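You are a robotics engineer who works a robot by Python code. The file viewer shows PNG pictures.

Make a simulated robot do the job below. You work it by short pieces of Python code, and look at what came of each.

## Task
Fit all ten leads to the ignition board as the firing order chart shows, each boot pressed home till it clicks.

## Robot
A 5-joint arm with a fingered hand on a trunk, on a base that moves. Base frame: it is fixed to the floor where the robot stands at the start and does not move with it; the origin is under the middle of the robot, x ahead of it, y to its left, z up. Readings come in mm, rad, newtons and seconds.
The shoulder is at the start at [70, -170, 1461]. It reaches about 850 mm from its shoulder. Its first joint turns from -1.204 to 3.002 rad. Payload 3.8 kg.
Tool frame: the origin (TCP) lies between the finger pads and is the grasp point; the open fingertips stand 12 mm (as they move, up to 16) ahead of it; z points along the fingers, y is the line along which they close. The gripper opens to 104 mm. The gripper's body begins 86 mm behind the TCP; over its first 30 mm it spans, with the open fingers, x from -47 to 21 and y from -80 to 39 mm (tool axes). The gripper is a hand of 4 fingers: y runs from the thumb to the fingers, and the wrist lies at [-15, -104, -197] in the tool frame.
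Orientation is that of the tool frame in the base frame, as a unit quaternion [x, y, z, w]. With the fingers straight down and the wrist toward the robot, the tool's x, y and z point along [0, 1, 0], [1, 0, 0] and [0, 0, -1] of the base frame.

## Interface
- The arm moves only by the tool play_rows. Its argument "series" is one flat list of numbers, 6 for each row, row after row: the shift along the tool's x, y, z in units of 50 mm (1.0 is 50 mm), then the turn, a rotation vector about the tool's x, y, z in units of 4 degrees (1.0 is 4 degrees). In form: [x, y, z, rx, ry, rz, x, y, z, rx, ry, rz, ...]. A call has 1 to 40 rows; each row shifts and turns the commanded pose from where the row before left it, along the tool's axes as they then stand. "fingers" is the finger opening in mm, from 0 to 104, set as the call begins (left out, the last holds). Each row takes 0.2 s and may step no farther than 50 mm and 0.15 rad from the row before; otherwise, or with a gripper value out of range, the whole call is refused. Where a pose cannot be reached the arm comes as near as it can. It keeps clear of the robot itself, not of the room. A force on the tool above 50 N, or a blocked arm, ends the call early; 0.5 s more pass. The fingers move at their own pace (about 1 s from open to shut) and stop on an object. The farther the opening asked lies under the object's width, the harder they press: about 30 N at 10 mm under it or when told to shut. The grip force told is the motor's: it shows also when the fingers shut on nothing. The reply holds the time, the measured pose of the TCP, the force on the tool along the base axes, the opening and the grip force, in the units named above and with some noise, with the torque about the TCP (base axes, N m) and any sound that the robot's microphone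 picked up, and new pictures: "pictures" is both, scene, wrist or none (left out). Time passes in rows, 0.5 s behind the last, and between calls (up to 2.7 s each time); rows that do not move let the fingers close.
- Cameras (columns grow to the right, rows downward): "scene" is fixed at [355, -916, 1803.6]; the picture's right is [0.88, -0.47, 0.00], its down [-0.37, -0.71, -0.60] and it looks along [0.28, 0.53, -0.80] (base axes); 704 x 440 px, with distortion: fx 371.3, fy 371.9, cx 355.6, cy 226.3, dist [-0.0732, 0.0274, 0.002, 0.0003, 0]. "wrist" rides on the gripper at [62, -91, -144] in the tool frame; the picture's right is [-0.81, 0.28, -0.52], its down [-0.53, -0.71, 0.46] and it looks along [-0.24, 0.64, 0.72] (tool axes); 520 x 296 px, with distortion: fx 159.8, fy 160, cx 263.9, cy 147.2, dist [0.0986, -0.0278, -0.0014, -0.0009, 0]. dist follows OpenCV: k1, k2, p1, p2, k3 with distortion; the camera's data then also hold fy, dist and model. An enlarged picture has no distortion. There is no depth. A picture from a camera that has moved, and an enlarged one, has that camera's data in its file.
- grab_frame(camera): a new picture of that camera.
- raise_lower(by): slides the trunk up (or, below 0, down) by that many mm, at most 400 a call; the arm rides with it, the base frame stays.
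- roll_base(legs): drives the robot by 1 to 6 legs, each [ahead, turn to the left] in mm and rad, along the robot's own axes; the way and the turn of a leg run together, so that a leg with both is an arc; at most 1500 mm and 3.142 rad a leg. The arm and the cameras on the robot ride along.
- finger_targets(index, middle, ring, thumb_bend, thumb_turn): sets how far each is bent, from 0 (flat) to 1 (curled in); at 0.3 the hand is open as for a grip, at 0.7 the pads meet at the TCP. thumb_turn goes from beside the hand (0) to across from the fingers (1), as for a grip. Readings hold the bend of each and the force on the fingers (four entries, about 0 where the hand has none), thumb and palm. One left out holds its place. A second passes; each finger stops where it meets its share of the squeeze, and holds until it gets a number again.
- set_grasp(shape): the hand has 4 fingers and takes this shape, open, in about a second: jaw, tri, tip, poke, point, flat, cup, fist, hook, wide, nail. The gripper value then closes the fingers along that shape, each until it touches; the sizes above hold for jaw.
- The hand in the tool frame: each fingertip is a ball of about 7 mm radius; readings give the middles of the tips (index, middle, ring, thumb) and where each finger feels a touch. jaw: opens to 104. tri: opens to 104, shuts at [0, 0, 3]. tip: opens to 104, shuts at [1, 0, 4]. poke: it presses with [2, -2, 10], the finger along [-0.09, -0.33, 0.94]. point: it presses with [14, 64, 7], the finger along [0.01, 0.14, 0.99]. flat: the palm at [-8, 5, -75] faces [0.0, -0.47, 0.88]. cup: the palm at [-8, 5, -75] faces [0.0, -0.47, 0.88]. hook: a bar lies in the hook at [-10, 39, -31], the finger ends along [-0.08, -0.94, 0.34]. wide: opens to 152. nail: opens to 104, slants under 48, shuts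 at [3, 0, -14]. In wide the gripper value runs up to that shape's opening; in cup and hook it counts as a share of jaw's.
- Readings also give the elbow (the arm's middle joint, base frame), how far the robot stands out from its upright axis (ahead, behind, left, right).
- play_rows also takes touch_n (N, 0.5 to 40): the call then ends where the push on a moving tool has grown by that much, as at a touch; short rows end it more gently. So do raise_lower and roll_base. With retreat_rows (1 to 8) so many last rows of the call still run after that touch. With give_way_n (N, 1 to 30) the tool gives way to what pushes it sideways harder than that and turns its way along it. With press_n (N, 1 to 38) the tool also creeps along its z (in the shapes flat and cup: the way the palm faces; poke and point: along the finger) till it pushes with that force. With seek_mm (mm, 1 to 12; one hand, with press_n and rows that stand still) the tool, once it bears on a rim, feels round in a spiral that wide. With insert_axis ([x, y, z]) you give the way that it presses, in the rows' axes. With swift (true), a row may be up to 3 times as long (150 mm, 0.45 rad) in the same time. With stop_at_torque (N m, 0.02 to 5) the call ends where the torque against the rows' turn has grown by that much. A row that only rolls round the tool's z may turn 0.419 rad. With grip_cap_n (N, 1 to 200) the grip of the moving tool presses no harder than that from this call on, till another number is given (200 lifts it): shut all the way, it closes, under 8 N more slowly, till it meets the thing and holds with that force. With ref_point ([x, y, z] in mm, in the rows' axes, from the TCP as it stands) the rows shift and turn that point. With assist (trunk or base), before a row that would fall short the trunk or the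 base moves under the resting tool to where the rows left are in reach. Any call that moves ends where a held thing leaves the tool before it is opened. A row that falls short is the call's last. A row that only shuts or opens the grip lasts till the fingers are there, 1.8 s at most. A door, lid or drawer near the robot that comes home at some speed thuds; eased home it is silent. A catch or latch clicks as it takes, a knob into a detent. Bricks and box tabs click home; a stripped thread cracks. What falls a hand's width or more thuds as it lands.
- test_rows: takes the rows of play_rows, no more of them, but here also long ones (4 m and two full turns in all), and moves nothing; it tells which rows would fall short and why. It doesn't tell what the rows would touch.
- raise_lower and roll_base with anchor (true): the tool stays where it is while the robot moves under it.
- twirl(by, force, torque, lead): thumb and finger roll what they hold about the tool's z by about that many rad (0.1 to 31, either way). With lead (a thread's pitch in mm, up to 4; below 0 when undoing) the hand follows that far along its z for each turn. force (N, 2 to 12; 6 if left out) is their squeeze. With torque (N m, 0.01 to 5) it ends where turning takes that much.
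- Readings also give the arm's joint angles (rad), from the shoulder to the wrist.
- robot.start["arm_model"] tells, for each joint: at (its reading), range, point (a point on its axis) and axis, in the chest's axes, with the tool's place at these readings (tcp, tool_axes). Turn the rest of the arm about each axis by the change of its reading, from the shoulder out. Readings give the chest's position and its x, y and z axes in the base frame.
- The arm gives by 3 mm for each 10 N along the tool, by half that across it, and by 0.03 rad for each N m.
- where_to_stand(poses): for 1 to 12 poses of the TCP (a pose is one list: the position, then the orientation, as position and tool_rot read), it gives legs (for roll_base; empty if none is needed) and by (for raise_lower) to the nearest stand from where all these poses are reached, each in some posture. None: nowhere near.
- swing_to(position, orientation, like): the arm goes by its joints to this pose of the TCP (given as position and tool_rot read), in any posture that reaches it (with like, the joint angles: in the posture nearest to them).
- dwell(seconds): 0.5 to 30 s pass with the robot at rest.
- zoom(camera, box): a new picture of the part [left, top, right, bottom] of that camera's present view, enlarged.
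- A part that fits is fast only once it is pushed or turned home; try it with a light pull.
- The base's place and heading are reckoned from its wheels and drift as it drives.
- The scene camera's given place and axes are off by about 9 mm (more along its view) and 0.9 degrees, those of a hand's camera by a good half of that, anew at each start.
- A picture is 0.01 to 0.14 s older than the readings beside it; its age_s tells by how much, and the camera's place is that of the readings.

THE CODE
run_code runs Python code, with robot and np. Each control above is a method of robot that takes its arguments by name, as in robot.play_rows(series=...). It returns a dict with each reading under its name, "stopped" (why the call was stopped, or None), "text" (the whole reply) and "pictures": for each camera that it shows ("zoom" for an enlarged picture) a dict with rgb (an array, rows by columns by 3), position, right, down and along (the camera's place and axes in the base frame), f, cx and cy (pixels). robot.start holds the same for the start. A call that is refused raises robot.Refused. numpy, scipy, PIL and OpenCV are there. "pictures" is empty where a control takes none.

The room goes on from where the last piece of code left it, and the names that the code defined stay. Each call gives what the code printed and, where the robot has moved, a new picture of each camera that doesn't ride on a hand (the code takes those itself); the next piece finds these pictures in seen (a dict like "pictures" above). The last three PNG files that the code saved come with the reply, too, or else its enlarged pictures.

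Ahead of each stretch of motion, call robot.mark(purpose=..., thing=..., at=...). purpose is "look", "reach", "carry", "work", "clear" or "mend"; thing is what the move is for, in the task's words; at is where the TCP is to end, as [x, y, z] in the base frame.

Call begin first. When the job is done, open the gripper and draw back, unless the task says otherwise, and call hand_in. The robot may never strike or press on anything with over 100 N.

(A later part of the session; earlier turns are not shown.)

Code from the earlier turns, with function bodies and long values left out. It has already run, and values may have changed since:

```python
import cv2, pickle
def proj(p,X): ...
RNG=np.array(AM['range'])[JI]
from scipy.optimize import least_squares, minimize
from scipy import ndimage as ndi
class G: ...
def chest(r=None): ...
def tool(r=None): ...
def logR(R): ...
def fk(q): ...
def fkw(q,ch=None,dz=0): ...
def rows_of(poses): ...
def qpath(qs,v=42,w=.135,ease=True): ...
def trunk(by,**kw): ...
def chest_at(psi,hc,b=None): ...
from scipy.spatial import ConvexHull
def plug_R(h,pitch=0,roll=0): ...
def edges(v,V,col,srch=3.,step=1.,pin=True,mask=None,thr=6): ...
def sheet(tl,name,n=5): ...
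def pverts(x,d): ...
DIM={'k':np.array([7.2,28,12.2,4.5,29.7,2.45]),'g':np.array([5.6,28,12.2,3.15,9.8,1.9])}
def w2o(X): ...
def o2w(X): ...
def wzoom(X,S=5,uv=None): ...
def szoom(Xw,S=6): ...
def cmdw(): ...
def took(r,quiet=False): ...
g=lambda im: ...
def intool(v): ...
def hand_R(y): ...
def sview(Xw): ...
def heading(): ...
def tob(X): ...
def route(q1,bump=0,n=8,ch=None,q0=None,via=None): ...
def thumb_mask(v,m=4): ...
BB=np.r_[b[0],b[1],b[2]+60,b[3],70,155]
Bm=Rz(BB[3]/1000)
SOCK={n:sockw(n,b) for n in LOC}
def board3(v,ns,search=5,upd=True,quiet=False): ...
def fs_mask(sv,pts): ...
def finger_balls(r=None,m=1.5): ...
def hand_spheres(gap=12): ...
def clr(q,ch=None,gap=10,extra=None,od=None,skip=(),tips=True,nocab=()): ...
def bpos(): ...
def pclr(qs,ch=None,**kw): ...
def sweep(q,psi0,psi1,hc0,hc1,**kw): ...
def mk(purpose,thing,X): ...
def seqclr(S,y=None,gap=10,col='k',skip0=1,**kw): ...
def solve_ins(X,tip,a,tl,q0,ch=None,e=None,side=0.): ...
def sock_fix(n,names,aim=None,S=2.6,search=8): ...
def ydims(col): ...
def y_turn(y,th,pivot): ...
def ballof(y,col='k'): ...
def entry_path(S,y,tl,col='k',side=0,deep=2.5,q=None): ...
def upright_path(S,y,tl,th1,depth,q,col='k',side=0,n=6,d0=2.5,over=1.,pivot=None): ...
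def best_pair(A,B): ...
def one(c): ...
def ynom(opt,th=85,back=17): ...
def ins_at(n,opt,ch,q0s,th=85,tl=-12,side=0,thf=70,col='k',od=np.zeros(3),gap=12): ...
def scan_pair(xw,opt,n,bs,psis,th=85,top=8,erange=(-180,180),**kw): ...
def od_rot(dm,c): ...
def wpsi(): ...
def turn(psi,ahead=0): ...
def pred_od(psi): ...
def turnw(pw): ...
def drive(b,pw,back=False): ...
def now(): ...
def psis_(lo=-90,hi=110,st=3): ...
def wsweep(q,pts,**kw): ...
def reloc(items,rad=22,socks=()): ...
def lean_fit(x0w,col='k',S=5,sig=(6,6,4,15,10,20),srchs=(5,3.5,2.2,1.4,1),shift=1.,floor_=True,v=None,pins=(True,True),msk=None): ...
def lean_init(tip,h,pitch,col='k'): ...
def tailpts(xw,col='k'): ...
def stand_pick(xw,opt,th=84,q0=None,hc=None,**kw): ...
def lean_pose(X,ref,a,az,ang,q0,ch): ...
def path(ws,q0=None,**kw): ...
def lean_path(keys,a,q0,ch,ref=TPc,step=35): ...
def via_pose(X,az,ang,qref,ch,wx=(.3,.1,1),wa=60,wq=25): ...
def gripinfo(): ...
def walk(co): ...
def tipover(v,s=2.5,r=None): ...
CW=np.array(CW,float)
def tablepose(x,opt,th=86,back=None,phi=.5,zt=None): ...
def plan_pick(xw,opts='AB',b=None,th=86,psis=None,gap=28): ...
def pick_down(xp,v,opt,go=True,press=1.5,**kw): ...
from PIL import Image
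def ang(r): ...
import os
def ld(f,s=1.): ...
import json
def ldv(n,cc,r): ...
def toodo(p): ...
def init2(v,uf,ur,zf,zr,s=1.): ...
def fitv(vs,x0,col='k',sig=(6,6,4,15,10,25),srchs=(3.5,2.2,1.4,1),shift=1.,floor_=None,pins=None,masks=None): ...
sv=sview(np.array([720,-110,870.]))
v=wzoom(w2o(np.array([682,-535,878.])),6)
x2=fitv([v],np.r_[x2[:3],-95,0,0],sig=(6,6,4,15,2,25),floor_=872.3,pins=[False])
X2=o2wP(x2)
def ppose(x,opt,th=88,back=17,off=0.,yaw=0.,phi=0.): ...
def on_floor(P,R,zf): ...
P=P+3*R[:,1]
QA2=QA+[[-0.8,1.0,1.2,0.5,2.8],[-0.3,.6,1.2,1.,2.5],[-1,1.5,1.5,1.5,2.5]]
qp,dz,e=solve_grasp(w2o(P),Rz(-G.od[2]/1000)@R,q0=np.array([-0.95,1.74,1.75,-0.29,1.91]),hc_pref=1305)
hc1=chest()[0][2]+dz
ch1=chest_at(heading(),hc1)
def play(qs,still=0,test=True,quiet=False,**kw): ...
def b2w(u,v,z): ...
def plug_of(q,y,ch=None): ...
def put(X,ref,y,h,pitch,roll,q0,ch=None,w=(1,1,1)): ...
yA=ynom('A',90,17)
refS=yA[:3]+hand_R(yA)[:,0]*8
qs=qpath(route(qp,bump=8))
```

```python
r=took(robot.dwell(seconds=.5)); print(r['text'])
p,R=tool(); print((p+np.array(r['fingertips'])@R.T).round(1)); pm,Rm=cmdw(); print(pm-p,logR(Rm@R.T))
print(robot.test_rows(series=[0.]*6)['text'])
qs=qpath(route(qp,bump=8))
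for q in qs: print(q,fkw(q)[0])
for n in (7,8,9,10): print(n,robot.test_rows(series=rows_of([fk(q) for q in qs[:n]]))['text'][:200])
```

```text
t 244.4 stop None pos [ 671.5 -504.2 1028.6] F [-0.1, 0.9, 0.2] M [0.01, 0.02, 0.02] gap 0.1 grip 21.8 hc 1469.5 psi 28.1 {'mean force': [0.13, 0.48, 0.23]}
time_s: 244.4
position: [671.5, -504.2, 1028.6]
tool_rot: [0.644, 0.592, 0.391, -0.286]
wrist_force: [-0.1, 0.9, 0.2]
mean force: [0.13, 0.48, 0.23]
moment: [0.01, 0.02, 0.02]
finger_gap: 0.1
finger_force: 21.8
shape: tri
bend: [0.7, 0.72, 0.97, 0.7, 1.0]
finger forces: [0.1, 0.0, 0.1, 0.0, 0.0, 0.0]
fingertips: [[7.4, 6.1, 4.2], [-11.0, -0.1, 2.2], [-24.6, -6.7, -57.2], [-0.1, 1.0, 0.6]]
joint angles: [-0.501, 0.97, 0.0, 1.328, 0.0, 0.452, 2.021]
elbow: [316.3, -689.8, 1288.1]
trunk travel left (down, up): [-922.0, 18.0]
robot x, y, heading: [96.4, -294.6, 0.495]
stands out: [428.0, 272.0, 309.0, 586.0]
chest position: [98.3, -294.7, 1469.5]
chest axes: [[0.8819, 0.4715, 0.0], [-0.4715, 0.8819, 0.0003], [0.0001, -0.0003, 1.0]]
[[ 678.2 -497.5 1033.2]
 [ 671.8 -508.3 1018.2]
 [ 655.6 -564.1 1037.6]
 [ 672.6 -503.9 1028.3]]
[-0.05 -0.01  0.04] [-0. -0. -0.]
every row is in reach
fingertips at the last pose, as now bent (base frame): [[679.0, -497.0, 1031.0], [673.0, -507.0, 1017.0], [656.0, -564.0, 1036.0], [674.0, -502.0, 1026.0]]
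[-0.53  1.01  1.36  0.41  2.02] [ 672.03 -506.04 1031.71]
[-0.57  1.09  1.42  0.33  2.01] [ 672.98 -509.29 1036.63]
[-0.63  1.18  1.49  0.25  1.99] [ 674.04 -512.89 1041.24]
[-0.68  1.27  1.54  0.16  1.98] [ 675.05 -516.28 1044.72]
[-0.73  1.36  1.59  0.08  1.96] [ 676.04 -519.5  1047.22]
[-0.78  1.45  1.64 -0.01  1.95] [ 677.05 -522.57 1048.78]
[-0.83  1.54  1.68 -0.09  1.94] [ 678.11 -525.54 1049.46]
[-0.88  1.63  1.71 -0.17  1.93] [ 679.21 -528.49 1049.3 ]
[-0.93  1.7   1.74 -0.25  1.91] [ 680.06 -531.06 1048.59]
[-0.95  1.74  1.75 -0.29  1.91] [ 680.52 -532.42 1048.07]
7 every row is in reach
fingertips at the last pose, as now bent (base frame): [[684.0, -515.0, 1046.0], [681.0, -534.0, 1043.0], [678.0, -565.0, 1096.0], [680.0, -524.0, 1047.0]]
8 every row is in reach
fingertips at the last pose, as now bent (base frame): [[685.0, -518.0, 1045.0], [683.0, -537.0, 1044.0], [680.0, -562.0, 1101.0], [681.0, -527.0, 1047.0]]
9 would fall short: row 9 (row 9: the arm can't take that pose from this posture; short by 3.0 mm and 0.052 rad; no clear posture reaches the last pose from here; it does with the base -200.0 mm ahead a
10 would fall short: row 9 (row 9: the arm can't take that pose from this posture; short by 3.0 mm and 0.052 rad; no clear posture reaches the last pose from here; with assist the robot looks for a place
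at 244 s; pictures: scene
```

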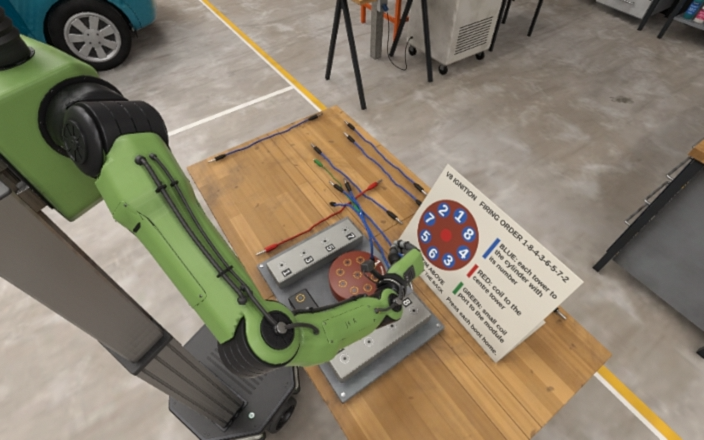

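```python
import re
def dry(qs,extra=None):
    t=robot.test_rows(series=rows_of([fk(q) for q in qs])+(extra or []))['text'].split('\n')[0]
    return 'ok' if t.startswith('every') else re.sub(r'.*?row (\d+): (.*?);( short by .*? rad).*',r'row \1 \2\3',t)[:150]
base=qs[:8]
for j in range(5):
    for d in (-.12,.12):
        q=qs[7].copy(); q[j]+=d; print(j,d,dry(base+[(q+qs[7])/2,q]))
for q in ([-.88,1.74,1.75,-.29,1.91],[-.95,1.63,1.75,-.29,1.91],[-.925,1.953,2.29,-.719,1.953],[-1.0,1.74,1.89,-.71,1.97],[-.79,1.02,1.26,-.06,1.46],[-.92,1.42,1.61,-.24,1.71]):
    w=qpath([np.array(q)]); print(q,len(w),dry(w))
```

```text
0 -0.12 row 9 the arm can't take that pose from this posture short by 21.0 mm and 0.035 rad
0 0.12 row 9 the arm can't take that pose from this posture short by 22.0 mm and 0.035 rad
1 -0.12 row 9 the arm can't take that pose from this posture short by 19.0 mm and 0.052 rad
1 0.12 row 9 the arm can't take that pose from this posture short by 19.0 mm and 0.052 rad
2 -0.12 row 9 the arm can't take that pose from this posture short by 21.0 mm and 0.035 rad
2 0.12 row 9 the arm can't take that pose from this posture short by 20.0 mm and 0.035 rad
3 -0.12 row 9 the arm can't take that pose from this posture short by 7.0 mm and 0.035 rad
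3 0.12 row 9 the arm can't take that pose from this posture short by 7.0 mm and 0.035 rad
4 -0.12 row 9 the arm can't take that pose from this posture short by 3.0 mm and 0.052 rad
4 0.12 row 9 the arm can't take that pose from this posture short by 4.0 mm and 0.052 rad
[-0.88, 1.74, 1.75, -0.29, 1.91] 10 row 9 the arm can't take that pose from this posture short by 7.0 mm and 0.105 rad
[-0.95, 1.63, 1.75, -0.29, 1.91] 9 row 9 the arm can't take that pose from this posture short by 4.0 mm and 0.052 rad
[-0.925, 1.953, 2.29, -0.719, 1.953] 10 ok
[-1.0, 1.74, 1.89, -0.71, 1.97] 11 row 9 the arm can't take that pose from this posture short by 1.0 mm and 0.07 rad
[-0.79, 1.02, 1.26, -0.06, 1.46] 9 ok
[-0.92, 1.42, 1.61, -0.24, 1.71] 9 ok
at 244 s; pictures: scene
```

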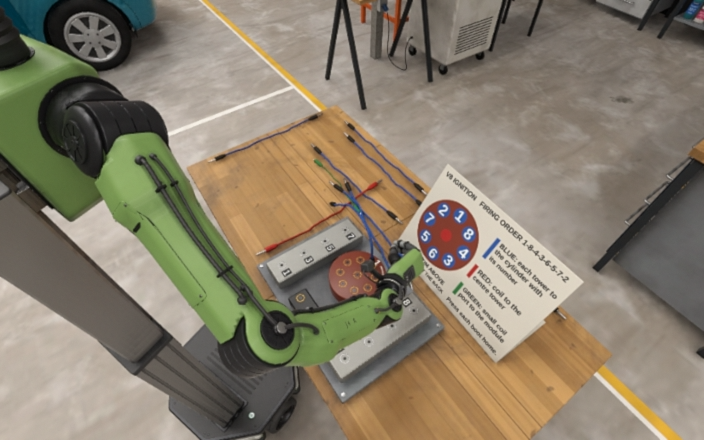

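```python
print('still',dry(base+[qs[7],qs[7]]))
print('back',dry(base+[qs[6],qs[5]]))
for n in (5,6,7):
    print(n,[dry(qs[:n]+[qs[n-1]+.06*np.eye(5)[j]*s])[:5] for j in range(5) for s in (-1,1)])
for m in (3,6,14,25,40):
    w=list(np.linspace(G.q,qp,m+1)[1:]); print(m,dry(w))
print(robot.test_rows(series=rows_of([fk(qp)]))['text'])
print(robot.start['arm_model'])
```

```text
still ok
back row 9 the arm can't take that pose from this posture short by 3.0 mm and 0.07 rad
5 ['ok', 'ok', 'ok', 'ok', 'ok', 'ok', 'ok', 'ok', 'ok', 'ok']
6 ['ok', 'ok', 'ok', 'ok', 'ok', 'ok', 'ok', 'ok', 'ok', 'ok']
7 ['ok', 'row 8', 'ok', 'ok', 'row 8', 'ok', 'ok', 'ok', 'ok', 'ok']
3 row 3 the arm can't take that pose from this posture short by 8.0 mm and 0.244 rad
6 row 5 the arm can't take that pose from this posture short by 4.0 mm and 0.175 rad
14 ok
25 ok
40 ok
would fall short: row 1 (row 1: the arm can't take that pose from this posture; short by 30.0 mm and 0.925 rad; no clear posture reaches the last pose from here; with assist the robot looks for a place from which the rows are in reach)
fingertips at the last pose, as now bent (base frame): [[685.0, -523.0, 1042.0], [685.0, -542.0, 1044.0], [683.0, -558.0, 1104.0], [683.0, -531.0, 1045.0]]
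{'at': [-0.92468, 1.95337, 0.0, 2.29005, 0.0, -0.71925, 1.95337], 'range': [[-1.15192, 2.96706], [-0.40143, 2.56563], [0.0, 0.0], [0.03491, 2.51327], [0.0, 0.0], [-2.00713, 2.00713], [-3.00197, 3.00197]], 'point': [[69.9, -100.0, 0.1], [69.9, -169.2, 0.1], [100.3, -263.7, 23.0], [189.0, -484.2, 52.8], [230.7, -449.4, -25.7], [280.1, -331.7, -170.0], [313.2, -331.7, -213.9]], 'axis': [[0.0, -1.0, 0.0003], [-0.6021, 0.0002, 0.7984], [0.0, 0.0, 0.0], [0.7407, 0.3734, 0.5585], [0.0, 0.0, 0.0], [0.7407, 0.3734, 0.5585], [0.6021, -0.0001, -0.7984]], 'slides': [False, False, False, False, False, False, False], 'tcp': [384.6, -316.7, -367.2], 'tool_axes': [[0.0, 1.0, -0.0002], [1.0, 0.0, 0.0003], [0.0003, -0.0002, -1.0]]}
at 244 s; pictures: scene
```

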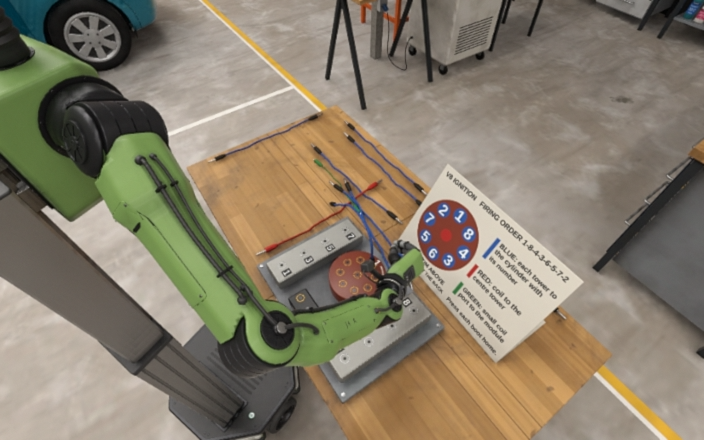

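```python
def okrows(qs): return 'every row is in reach' in robot.test_rows(series=rows_of([fk(q) for q in qs]))['text']
def gopath(ws,v=42,w=.135,tail=(),ease=True):
    for s in (1,.8,.65,.5,.4):
        qs=qpath(ws,v=v*s,w=w*s,ease=ease)+list(tail)
        if len(qs)<=40 and okrows(qs): return qs
    raise Exception('no rows found')
qs=gopath([qp]); print(len(qs),pclr(qs,gap=20))
mk('reach','blue lead for cylinder 8',P)
play(qs,fingers=26,test=False); print(G.q,qp)
assert np.abs(G.q-qp).max()<.08
trunk(hc1+60-chest()[0][2])
v=wzoom(x2[:3]+[0,14,0],4); sv=sview(X2[:3])
Image.fromarray(np.hstack([cv2.resize(g(v['rgb']),(900,512)),cv2.resize(g(sv['rgb']),(816,512))])).save('a.png')
```

```text
14 ((37.8, 'th1', 'boot T1', 0), (27.8, 'th1', '1', 0))
t 247.8 stop None pos [ 678.7 -533.3 1048.2] F [-0.1, 0.4, 0.4] M [-0.01, 0.03, 0.02] gap 24.0 grip 0.0 hc 1469.4 psi 28.1 
[-0.95  1.73  1.75 -0.29  1.9 ] [-0.95  1.74  1.75 -0.29  1.91]
t 249.6 stop None pos [ 680.3 -532.5  943.6] F [0.2, -0.5, 0.5] M [0.01, 0.0, 0.01] gap 24.0 grip 0.0 hc 1364.0 psi 28.1
at 250 s; pictures: scene, a.png
```

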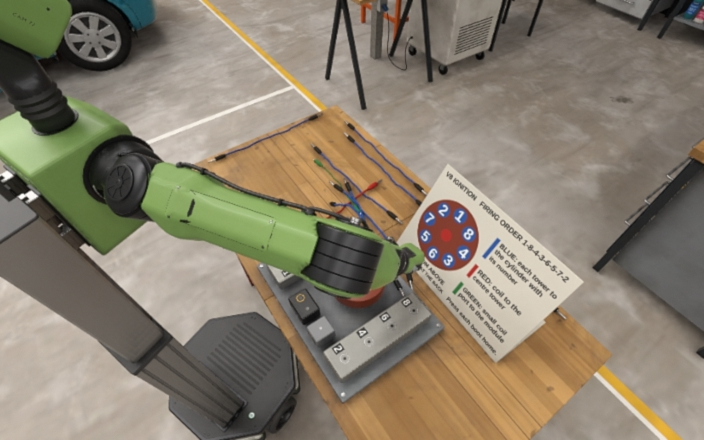

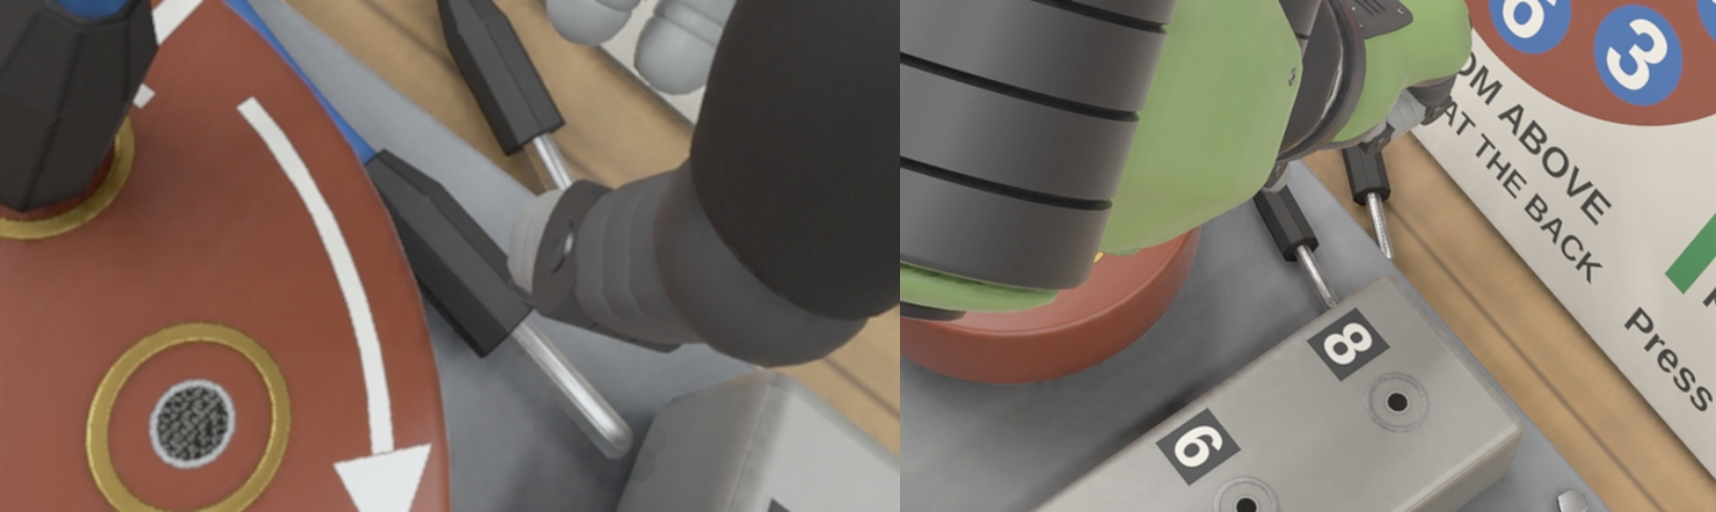

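```python
def redmask(v,m=3):
    I=v['rgb'].astype(float); M=cv2.dilate(((I[...,0]>1.55*I[...,1])&(I[...,0]>60)).astype(np.uint8),np.ones((2*m+1,2*m+1)))
    return lambda c:(not(0<=c[0]<M.shape[1] and 0<=c[1]<M.shape[0])) or M[int(c[1]),int(c[0])]>0
def OR(*ms): return lambda c:any(m(c) for m in ms)
v=wzoom(x2[:3]+[0,4,0],5)
xp=fitv([v,sv],x2,sig=(6,6,4,15,4,25),floor_=872.3,pins=[False,False],masks=[OR(thumb_mask(v,-4),redmask(v)),fs_mask(sv,finger_balls(m=0))],shift=1.5); tl=G.tl
Bd,xb=board3(wzoom(w2o(SOCK['T8']+[0,-10,0]),2),['T8','T4','C','c8','T3'],search=6,upd=False)
sheet(tl,'a.png'); print(tob(o2w(xp[:3])))
```

```text
fit [ 676.71 -552.67  880.14  -92.44    6.04   10.18] sd [0.1 0.1 0.2 0.6 1.2 1.2] shift [-1.8   4.33  1.01] [73, 86] 0.23
board [ 0.4 -1.8  1.3 -0.2  0.1  0.6] [('T8', 10530, 0.0), ('T4', 16404, 0.1), ('C', 20587, 0.0), ('c8', 5403, 0.1)]
[132.24 -78.72 880.14]
at 250 s; pictures: a.png
```

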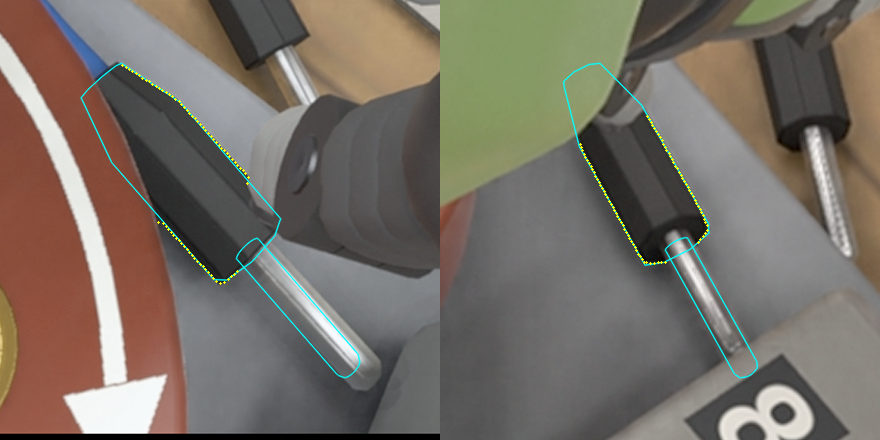

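```python
_edges0=edges if '_edges0' not in globals() else _edges0
def pin_edges(v,V,srch,mask=None,seg=4.):
    """both flanks of the pin found as a pair, on any background, and its end"""
    q=proj(v,V); ppm=v['f']/((V[24:].mean(0)-v['position'])@v['along']); c=v.setdefault('cache',{})
    if '_lg' not in c: c['_lg']=np.log(cv2.GaussianBlur(v['rgb'].astype(np.float32),(0,0),.5)+25)
    I=c['_lg']; H,W=I.shape[:2]; a=proj(v,V[24:40].mean(0)); b=proj(v,V[40:56].mean(0)); e=b-a; L=np.linalg.norm(e)
    if L<2.5*ppm: return np.zeros((0,5))
    e/=L; n=np.array([e[1],-e[0]]); s=(q[24:40]-a)@n; iR=24+s.argmax(); iL=24+s.argmin(); w=(s.max()-s.min())/2
    poly=q[ConvexHull(q[:24]).vertices].astype(np.float32); out=[]; m=max(1,int(L/ppm/seg)); st=.25; ss=np.arange(-w-srch*ppm-3,w+srch*ppm+3,st); kw=int(round(w/st)); prof=[]
    def grad(pts,ax):
        P=np.stack([ndi.map_coordinates(I[...,k_],[pts[...,1],pts[...,0]],order=1,mode='nearest').mean(ax) for k_ in range(3)],-1)
        P=np.c_[P.mean(1),2.5*(P[:,0]-P[:,2]),2.5*(P[:,0]-P[:,1])]; return np.linalg.norm(np.gradient(ndi.gaussian_filter1d(P,2,axis=0),st,axis=0),axis=1)
    for t in (np.arange(m)+.5)/m:
        cc=a+e*L*t; cs=[cc+n*w,cc-n*w,cc+n*w+e*L/m*.4,cc-n*w-e*L/m*.4]
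        if any(cv2.pointPolygonTest(poly,(float(p[0]),float(p[1])),True)>-.6*ppm or (mask is not None and mask(p)) or not(3<p[0]<W-4 and 3<p[1]<H-4) for p in cs): continue
        pts=cc+ss[:,None,None]*n+(np.linspace(-.45,.45,9)*L/m)[None,:,None]*e; gr=np.minimum(grad(pts,1),.06)**.5
        k2=int(2.5/st); out_=np.array([gr[max(0,i-4*k2):max(1,i-k2)].mean() for i in range(len(gr))]); out2=np.array([gr[min(len(gr)-1,i+k2):i+4*k2].mean() for i in range(len(gr))])
        idx=np.arange(kw,len(ss)-kw); sc=(gr[idx-kw]-out_[idx-kw]+gr[idx+kw]-out2[idx+kw])*(1-.25*(ss[idx]/(srch*ppm+3))**2); j=idx[sc.argmax()]
        if sc.max()>.08:
            for _ in range(3): out+=[[iR,iR+16,*(cc+n*(ss[j]+w)),ppm],[iL+16,iL,*(cc+n*(ss[j]-w)),ppm]]
            prof.append(ss[j])
    hp=ConvexHull(q[24:]).vertices+24; far=[(i,j) for i,j in zip(hp,np.roll(hp,-1)) if min(i,j)>=56]
    if far and prof:
        i,j=max(far,key=lambda ij:((q[ij[0]]+q[ij[1]])/2-a)@e); cc=(q[i]+q[j])/2+n*prof[-1]; s2=np.arange(-srch*ppm-2,srch*ppm+10,st)
        if not(mask is not None and mask(cc)) and 8<cc[0]<W-9 and 8<cc[1]<H-9:
            gr=np.minimum(grad(cc+s2[:,None,None]*e+(np.linspace(-.3,.3,5)*w)[None,:,None]*n,1),.06)**.5; k2=int(2.5/st); sc=np.array([gr[k_]-gr[k_+k2:k_+4*k2].mean() for k_ in range(len(gr)-3*k2)])
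            if sc.max()>.06: out+=[[i,j,*(cc+e*s2[sc.argmax()]),ppm]]*6
    return np.array(out).reshape(-1,5)
def edges(v,V,col,srch=3.,step=1.,pin=True,mask=None,thr=6):
    E=_edges0(v,V,col,srch=srch,step=step,pin=pin=='old',mask=mask,thr=thr)
    return np.vstack([E,pin_edges(v,V,srch,mask)]) if pin is True else E
v0=wzoom(x2[:3]+[0,0,0],5)
xp=fitv([v0,sv],np.r_[x2[:3],-95,0,0],sig=(6,6,4,15,8,25),floor_=None,masks=[OR(thumb_mask(v0,-4),redmask(v0)),OR(fs_mask(sv,finger_balls(m=0)),lambda c:c[1]>proj(sv,w2o(b2w(128,-110,920)))[1]-6)],shift=2); tl=G.tl
sheet(tl,'a.png'); print(tob(o2w(xp[:3])),pverts(xp,ydims('k'))[:,2].min())
```

```text
fit [ 673.14 -551.81  888.26  -96.03   -3.87   10.65] sd [0.4 0.2 0.9 0.5 1.1 1.2] shift [-0.87  1.63  0.2 ] [72, 91] 0.08
[128.8  -77.41 888.26] 878.7556033228517
at 250 s; pictures: a.png
```

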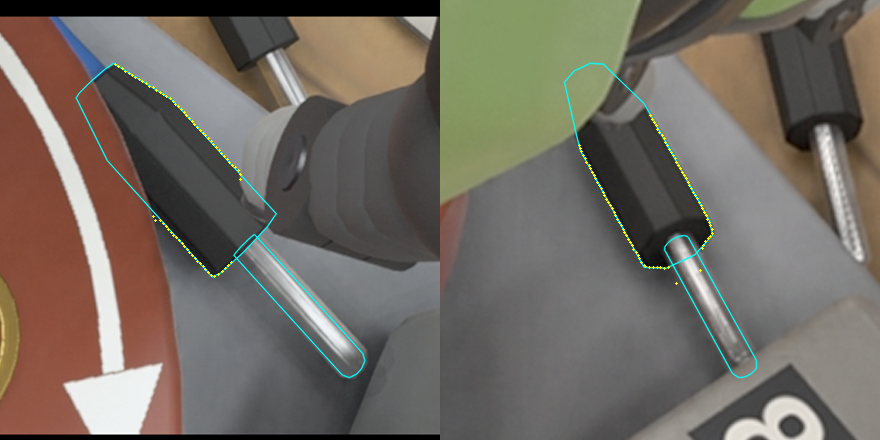

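```python
Ls=sorted([f for f in os.listdir('pics') if f.endswith('zoom.json')])[-12:]
for f in Ls: j=json.load(open('pics/'+f)); print(f,j['position'],round(j['f']))
V=pverts(xp,ydims('k')); print(pin_edges(v0,V,2.,None))
q=proj(v0,V); a_=proj(v0,V[24:40].mean(0)); b_=proj(v0,V[40:56].mean(0)); e_=(b_-a_)/np.linalg.norm(b_-a_); n_=np.array([e_[1],-e_[0]])
for t in (.3,.7):
    pts=a_+(b_-a_)*t+np.arange(-22,22.1,2)[:,None]*n_
    print(np.stack([ndi.map_coordinates(v0['rgb'][...,k_].astype(float),pts.T[::-1],order=1) for k_ in range(3)]).round())
```

```text
597_zoom.json [355.0, -916.0, 1803.6] 1082
598_zoom.json [355.0, -916.0, 1803.6] 1092
600_zoom.json [556.2, -576.7, 1150.4] 367
601_zoom.json [556.2, -576.7, 1150.4] 662
602_zoom.json [556.2, -576.7, 1150.4] 979
603_zoom.json [355.0, -916.0, 1803.6] 2212
604_zoom.json [556.2, -576.7, 1150.4] 992
678_zoom.json [577.0, -501.6, 1090.6] 653
679_zoom.json [355.0, -916.0, 1803.6] 2209
681_zoom.json [577.0, -501.6, 1090.6] 812
682_zoom.json [577.0, -501.6, 1090.6] 339
683_zoom.json [577.0, -501.6, 1090.6] 811
[[ 25.    41.   294.97 169.85   3.95]
 [ 49.    33.   279.61 183.8    3.95]
 [ 25.    41.   294.97 169.85   3.95]
 [ 49.    33.   279.61 183.8    3.95]
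 [ 25.    41.   294.97 169.85   3.95]
 [ 49.    33.   279.61 183.8    3.95]
 [ 25.    41.   306.41 181.33   3.95]
 [ 49.    33.   291.04 195.28   3.95]
 [ 25.    41.   306.41 181.33   3.95]
 [ 49.    33.   291.04 195.28   3.95]
 [ 25.    41.   306.41 181.33   3.95]
 [ 49.    33.   291.04 195.28   3.95]
 [ 25.    41.   318.22 192.48   3.95]
 [ 49.    33.   302.85 206.43   3.95]
 [ 25.    41.   318.22 192.48   3.95]
 [ 49.    33.   302.85 206.43   3.95]
 [ 25.    41.   318.22 192.48   3.95]
 [ 49.    33.   302.85 206.43   3.95]
 [ 25.    41.   329.1  204.46   3.95]
 [ 49.    33.   313.74 218.41   3.95]
 [ 25.    41.   329.1  204.46   3.95]
 [ 49.    33.   313.74 218.41   3.95]
 [ 25.    41.   329.1  204.46   3.95]
 [ 49.    33.   313.74 218.41   3.95]
 [ 25.    41.   335.54 220.48   3.95]
 [ 49.    33.   320.18 234.43   3.95]
 [ 25.    41.   335.54 220.48   3.95]
 [ 49.    33.   320.18 234.43   3.95]
 [ 25.    41.   335.54 220.48   3.95]
 [ 49.    33.   320.18 234.43   3.95]
 [ 25.    41.   346.24 232.64   3.95]
 [ 49.    33.   330.88 246.59   3.95]
 [ 25.    41.   346.24 232.64   3.95]
 [ 49.    33.   330.88 246.59   3.95]
 [ 25.    41.   346.24 232.64   3.95]
 [ 49.    33.   330.88 246.59   3.95]
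 [ 77.    78.   348.15 252.07   3.95]
 [ 77.    78.   348.15 252.07   3.95]
 [ 77.    78.   348.15 252.07   3.95]
 [ 77.    78.   348.15 252.07   3.95]
 [ 77.    78.   348.15 252.07   3.95]
 [ 77.    78.   348.15 252.07   3.95]]
[[ 67.  67.  65.  66.  69.  66.  66.  71.  78.  96. 123. 124. 148. 164. 169. 193. 123. 135. 110.  97.  98.  98.  99.]
 [ 69.  69.  68.  68.  71.  68.  68.  74.  79.  97. 124. 125. 150. 166. 172. 195. 122. 134. 111. 100. 101. 102. 104.]
 [ 71.  71.  70.  71.  74.  72.  71.  74.  78.  94. 122. 124. 150. 168. 172. 196. 118. 129. 110. 103. 104. 105. 106.]]
[[ 48.  45.  47.  47.  46.  55.  60.  63.  67.  91. 145. 167. 233. 232. 217. 166. 117. 122. 100.  71.  74.  77.  81.]
 [ 49.  47.  47.  48.  48.  58.  62.  66.  69.  93. 148. 170. 238. 237. 221. 168. 119. 123. 103.  74.  77.  79.  84.]
 [ 51.  49.  49.  50.  50.  60.  64.  66.  69.  93. 148. 172. 242. 243. 224. 168. 113. 118. 101.  75.  79.  82.  86.]]
at 250 s; pictures: none, as the robot has not moved
```

```python
rprev=G.log[-3]; print(rprev['position'])
v1=ldv('602_zoom',CW,rprev)
def thumb_mask2(v,m=2):
    t=np.array(v['r']['fingertips'][3]); vt=intool(v); h=-t[1]-12.5
    pts=[(t,7.3),(np.array([0,-24-h*.85,-5]),10.5),(np.array([-1,-35-h*.45,-25]),11.5),(np.array([-2,-36-h*.2,-45]),16),(np.array([-5,-38,-75.]),23),(np.array([-13,-40,-110.]),36)]
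    M=np.zeros(v['rgb'].shape[:2],np.uint8)
    for (a,ra),(b,rb) in zip(pts[:-1],pts[1:]):
        for s in np.linspace(0,1,8):
            c=a+(b-a)*s; u=proj(vt,c); cv2.circle(M,(int(u[0]),int(u[1])),int((ra+(rb-ra)*s)*v['f']/((c-vt['position'])@vt['along'])+m),1,-1)
    f=lambda c:(not(0<=c[0]<M.shape[1] and 0<=c[1]<M.shape[0])) or M[int(c[1]),int(c[0])]>0
    f.M=M; return f
DK0=DIM['k'].copy()
for rp,Lp in ((2.55,29.8),(3.15,30),(3.15,31.5)):
    DIM['k']=np.r_[DK0[:4],Lp,rp]
    x=fitv([v0,v1,sv],xp,sig=(6,6,6,15,8,25),floor_=None,masks=[OR(thumb_mask2(v0),redmask(v0)),None,OR(fs_mask(sv,finger_balls(m=0)),lambda c:c[1]>proj(sv,w2o(b2w(128,-110,920)))[1]-6)],shift=2)
tl=G.tl; m=thumb_mask2(v0).M; im=g(v0['rgb']).copy(); im[cv2.morphologyEx(m,cv2.MORPH_GRADIENT,np.ones((2,2)))>0]=[0,255,255]
sheet(tl+[cv2.resize(im,(440,440))],'a.png')
```

```text
[671.5, -504.2, 1028.6]
fit [ 671.99 -551.38  890.75  -96.81   -6.09   11.98] sd [0.5 0.2 1.  0.5 1.1 1.1] shift [ 0.    0.    0.   -0.55  0.48 -0.01] [66, 0, 88] 0.02
fit [ 672.1  -551.3   890.62  -96.12   -5.06   11.66] sd [0.5 0.2 1.  0.5 1.1 1.1] shift [-0.    0.   -0.   -0.47  0.4  -0.06] [66, 0, 89] 0.03
fit [ 672.1  -551.3   890.62  -96.1    -5.01   11.68] sd [0.5 0.2 1.  0.5 1.1 1.1] shift [ 0.    0.    0.   -0.47  0.41 -0.05] [66, 0, 89] 0.04
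at 250 s; pictures: a.png
```

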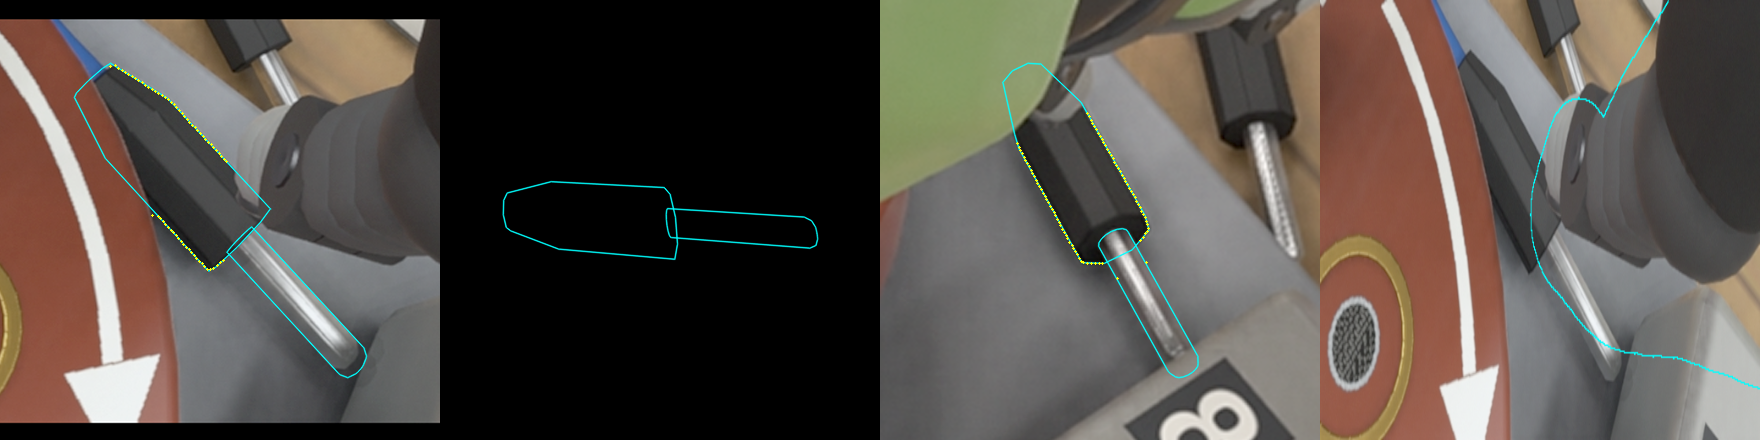

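```python
p,R=tool(); vw=wzoom(p+R@np.array([0,-15,-25.]),2.6); vt=intool(vw); s=2.6
im=cv2.resize(g(vw['rgb']),None,fx=s,fy=s,interpolation=cv2.INTER_CUBIC); print(G.last['fingertips'])
nm,C,r=hand_spheres(24)
for n_,c,b in zip(nm,C,r):
    if n_[:2] in('th','id','mi'):
        u=proj(vt,c)*s+(s-1)/2; cv2.circle(im,(int(u[0]),int(u[1])),int(b*s*vw['f']/((c-vt['position'])@vt['along'])),(0,255,255),1,cv2.LINE_AA); cv2.circle(im,(int(u[0]),int(u[1])),2,(255,255,0),-1)
Image.fromarray(im).save('a.png')
v1=ldv('604_zoom',CW,rprev)
x=fitv([v0,v1,sv],xp,sig=(6,6,6,15,8,25),floor_=None,masks=[OR(lambda c:c[0]>262 and c[1]<160,redmask(v0)),None,OR(fs_mask(sv,finger_balls(m=0)),lambda c:c[1]>proj(sv,w2o(b2w(128,-110,920)))[1]-6)],shift=2)
sheet(G.tl,'b.png')
```

```text
[[9.4, 20.6, 4.3], [-7.9, 20.2, 4.7], [-25.4, -6.7, -55.4], [-0.2, -21.2, 2.5]]
fit [ 669.9  -551.89  895.14  -97.32   -7.57   13.9 ] sd [0.2 0.2 0.5 0.3 0.7 0.7] shift [ 0.14  1.76 -1.39  0.03 -0.6  -0.07] [106, 154, 88] 0.2
at 250 s; pictures: a.png, b.png
```

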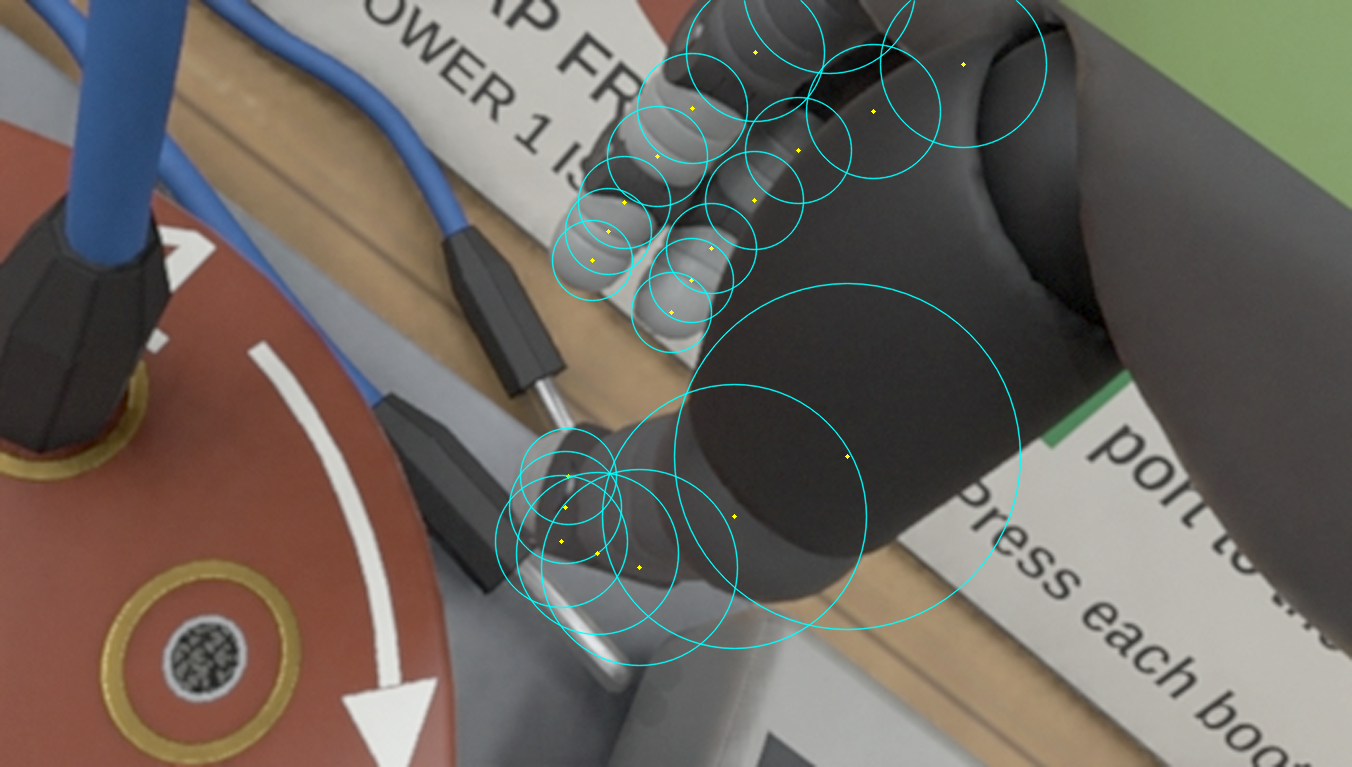

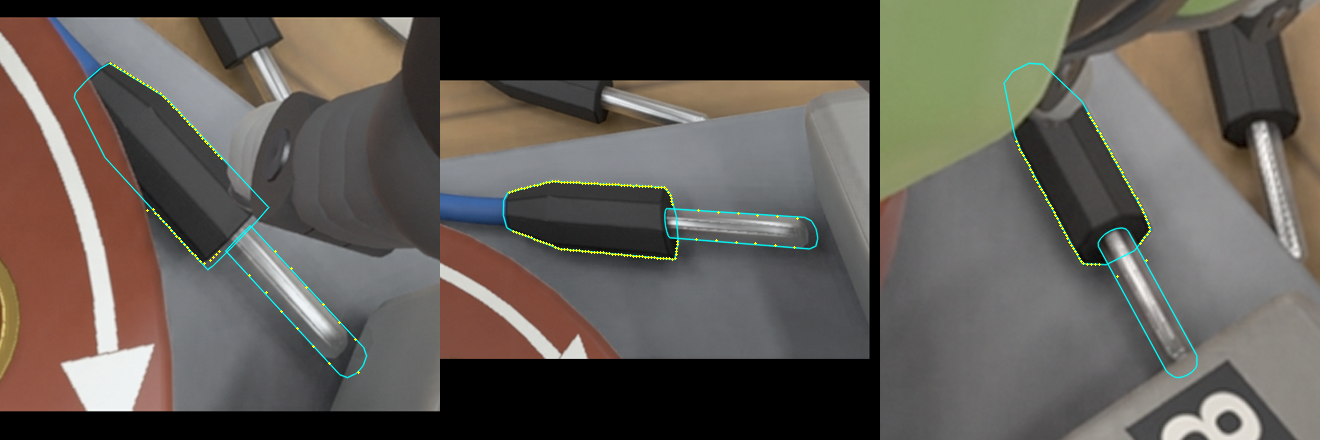

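```python
DIM['k']=np.r_[DK0[:4],30.,3.15]
s1=szoom(b2w(-20,-90,890),S=5); s2=szoom(b2w(-140,-200,880),S=6); ims=[]
for w in (s1,s2):
    s=2; im=cv2.resize(g(w['rgb']),None,fx=s,fy=s,interpolation=cv2.INTER_CUBIC)
    def pl(X,c): cv2.polylines(im,[((proj(w,np.array(X))*s+.5)*16).astype(np.int32)],False,c,1,cv2.LINE_AA,4)
    for z,c in ((945.1,(0,255,255)),(880,(255,255,0)),(871,(0,255,0))):
        pl([b2w(40+75*np.cos(t),75*np.sin(t),z) for t in np.linspace(2.5,5.5,40)],c)
    for z,c in ((920.1,(0,255,255)),(880,(255,255,0)),(871,(0,255,0))):
        pl([b2w(u,v_,z) for u,v_ in ((-139,-112),(-139,-189),(139,-189))],c)
    for z,c in ((880,(255,255,0)),(871,(0,255,0)),(860.1,(255,0,255))):
        pl([b2w(u,v_,z) for u,v_ in ((-160,-100),(-160,-226),(100,-226))],c)
    ims.append(im)
Image.fromarray(ims[0]).save('a.png'); Image.fromarray(ims[1]).save('b.png')
```

```text
at 250 s; pictures: a.png, b.png
```

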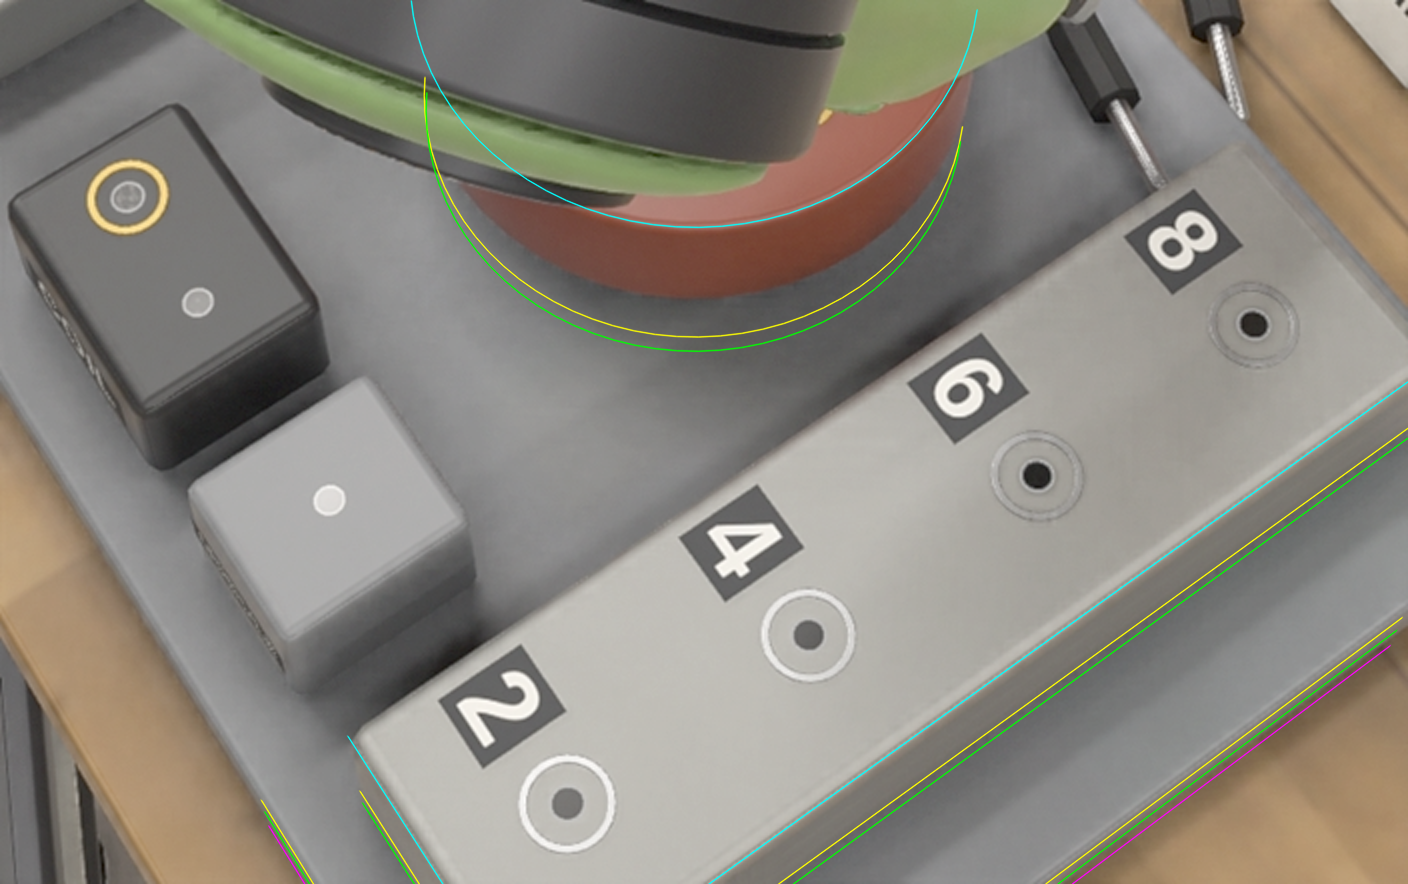

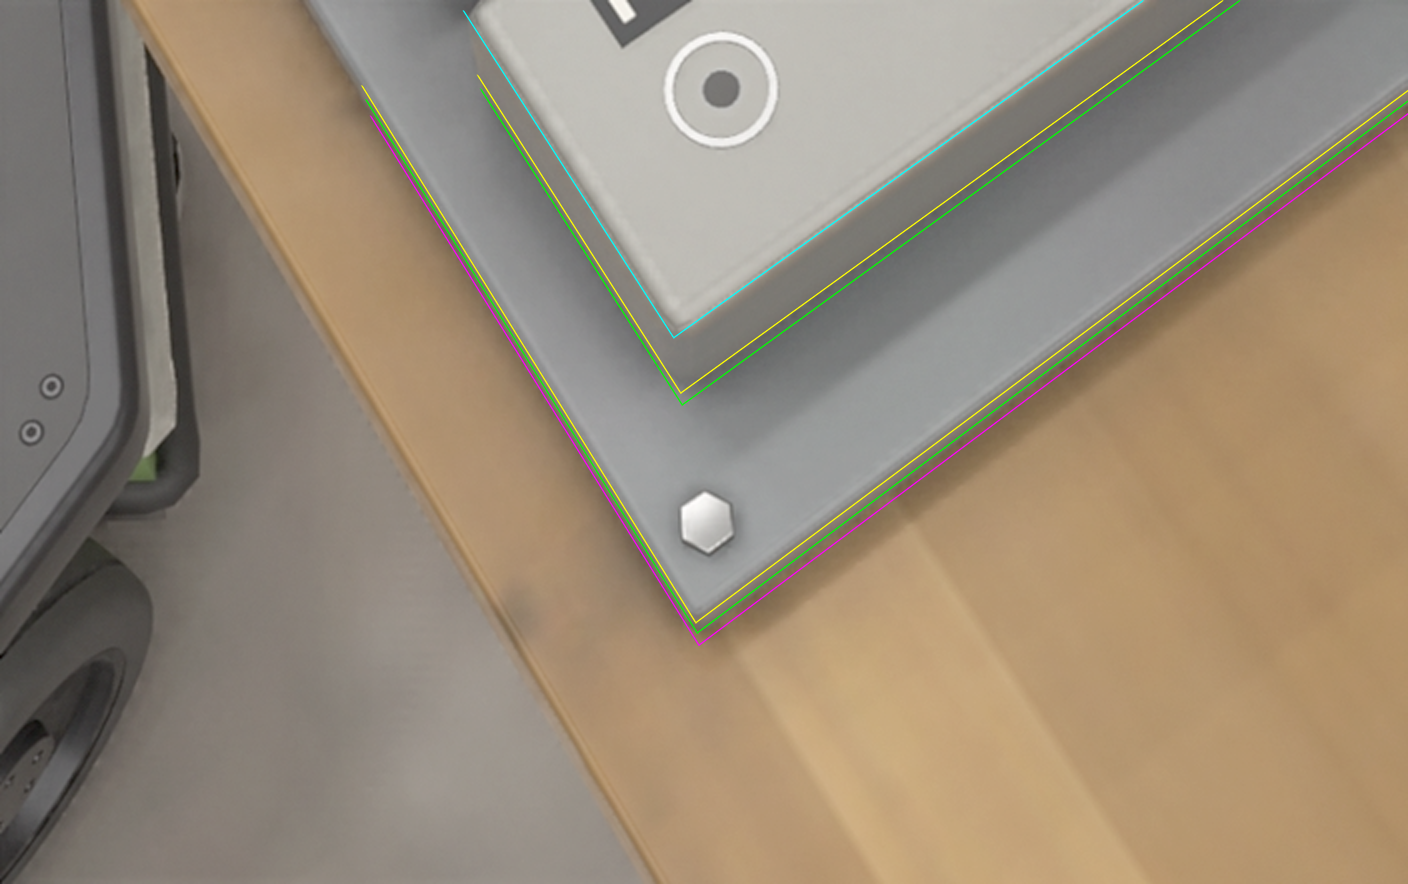

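```python
def shiftv(v,d): q=dict(v); q['position']=v['position']-np.array(d,float); return q
vs=[v0,shiftv(v1,(-.7,1.7,.1)),shiftv(sv,(-.4,1.8,-1.3))]
ms=[OR(lambda c:c[0]>255 and c[1]<170,redmask(v0)),None,OR(fs_mask(sv,finger_balls(m=0)),lambda c:c[1]>proj(sv,w2o(b2w(128,-110,920)))[1]-6)]
for fl in (None,876.4):
    x=fitv(vs,np.r_[674,-552,886,-96,-3,10],sig=(6,6,6,15,8,25),floor_=fl,masks=ms,shift=.5,srchs=(2.2,1.4,1)); print(pverts(x,ydims('k'))[:,2].min())
    if fl is None: xfree=x; tl=G.tl
sheet(tl+G.tl,'b.png',n=3); xfl=x
```

```text
fit [ 672.48 -551.61  889.94  -96.34   -5.38   10.46] sd [0.2 0.1 0.4 0.2 0.5 0.8] shift [-0.09 -0.07  0.1   0.21 -0.19 -0.01] [106, 164, 88] 0.18
879.7277908607593
fit [ 673.76 -551.78  887.33  -96.37   -5.27    7.61] sd [0.1 0.1 0.2 0.2 0.5 1. ] shift [-0.34  0.28  0.4  -0.2   0.61  0.14] [100, 162, 89] 0.28
877.2608615977571
at 250 s; pictures: b.png
```

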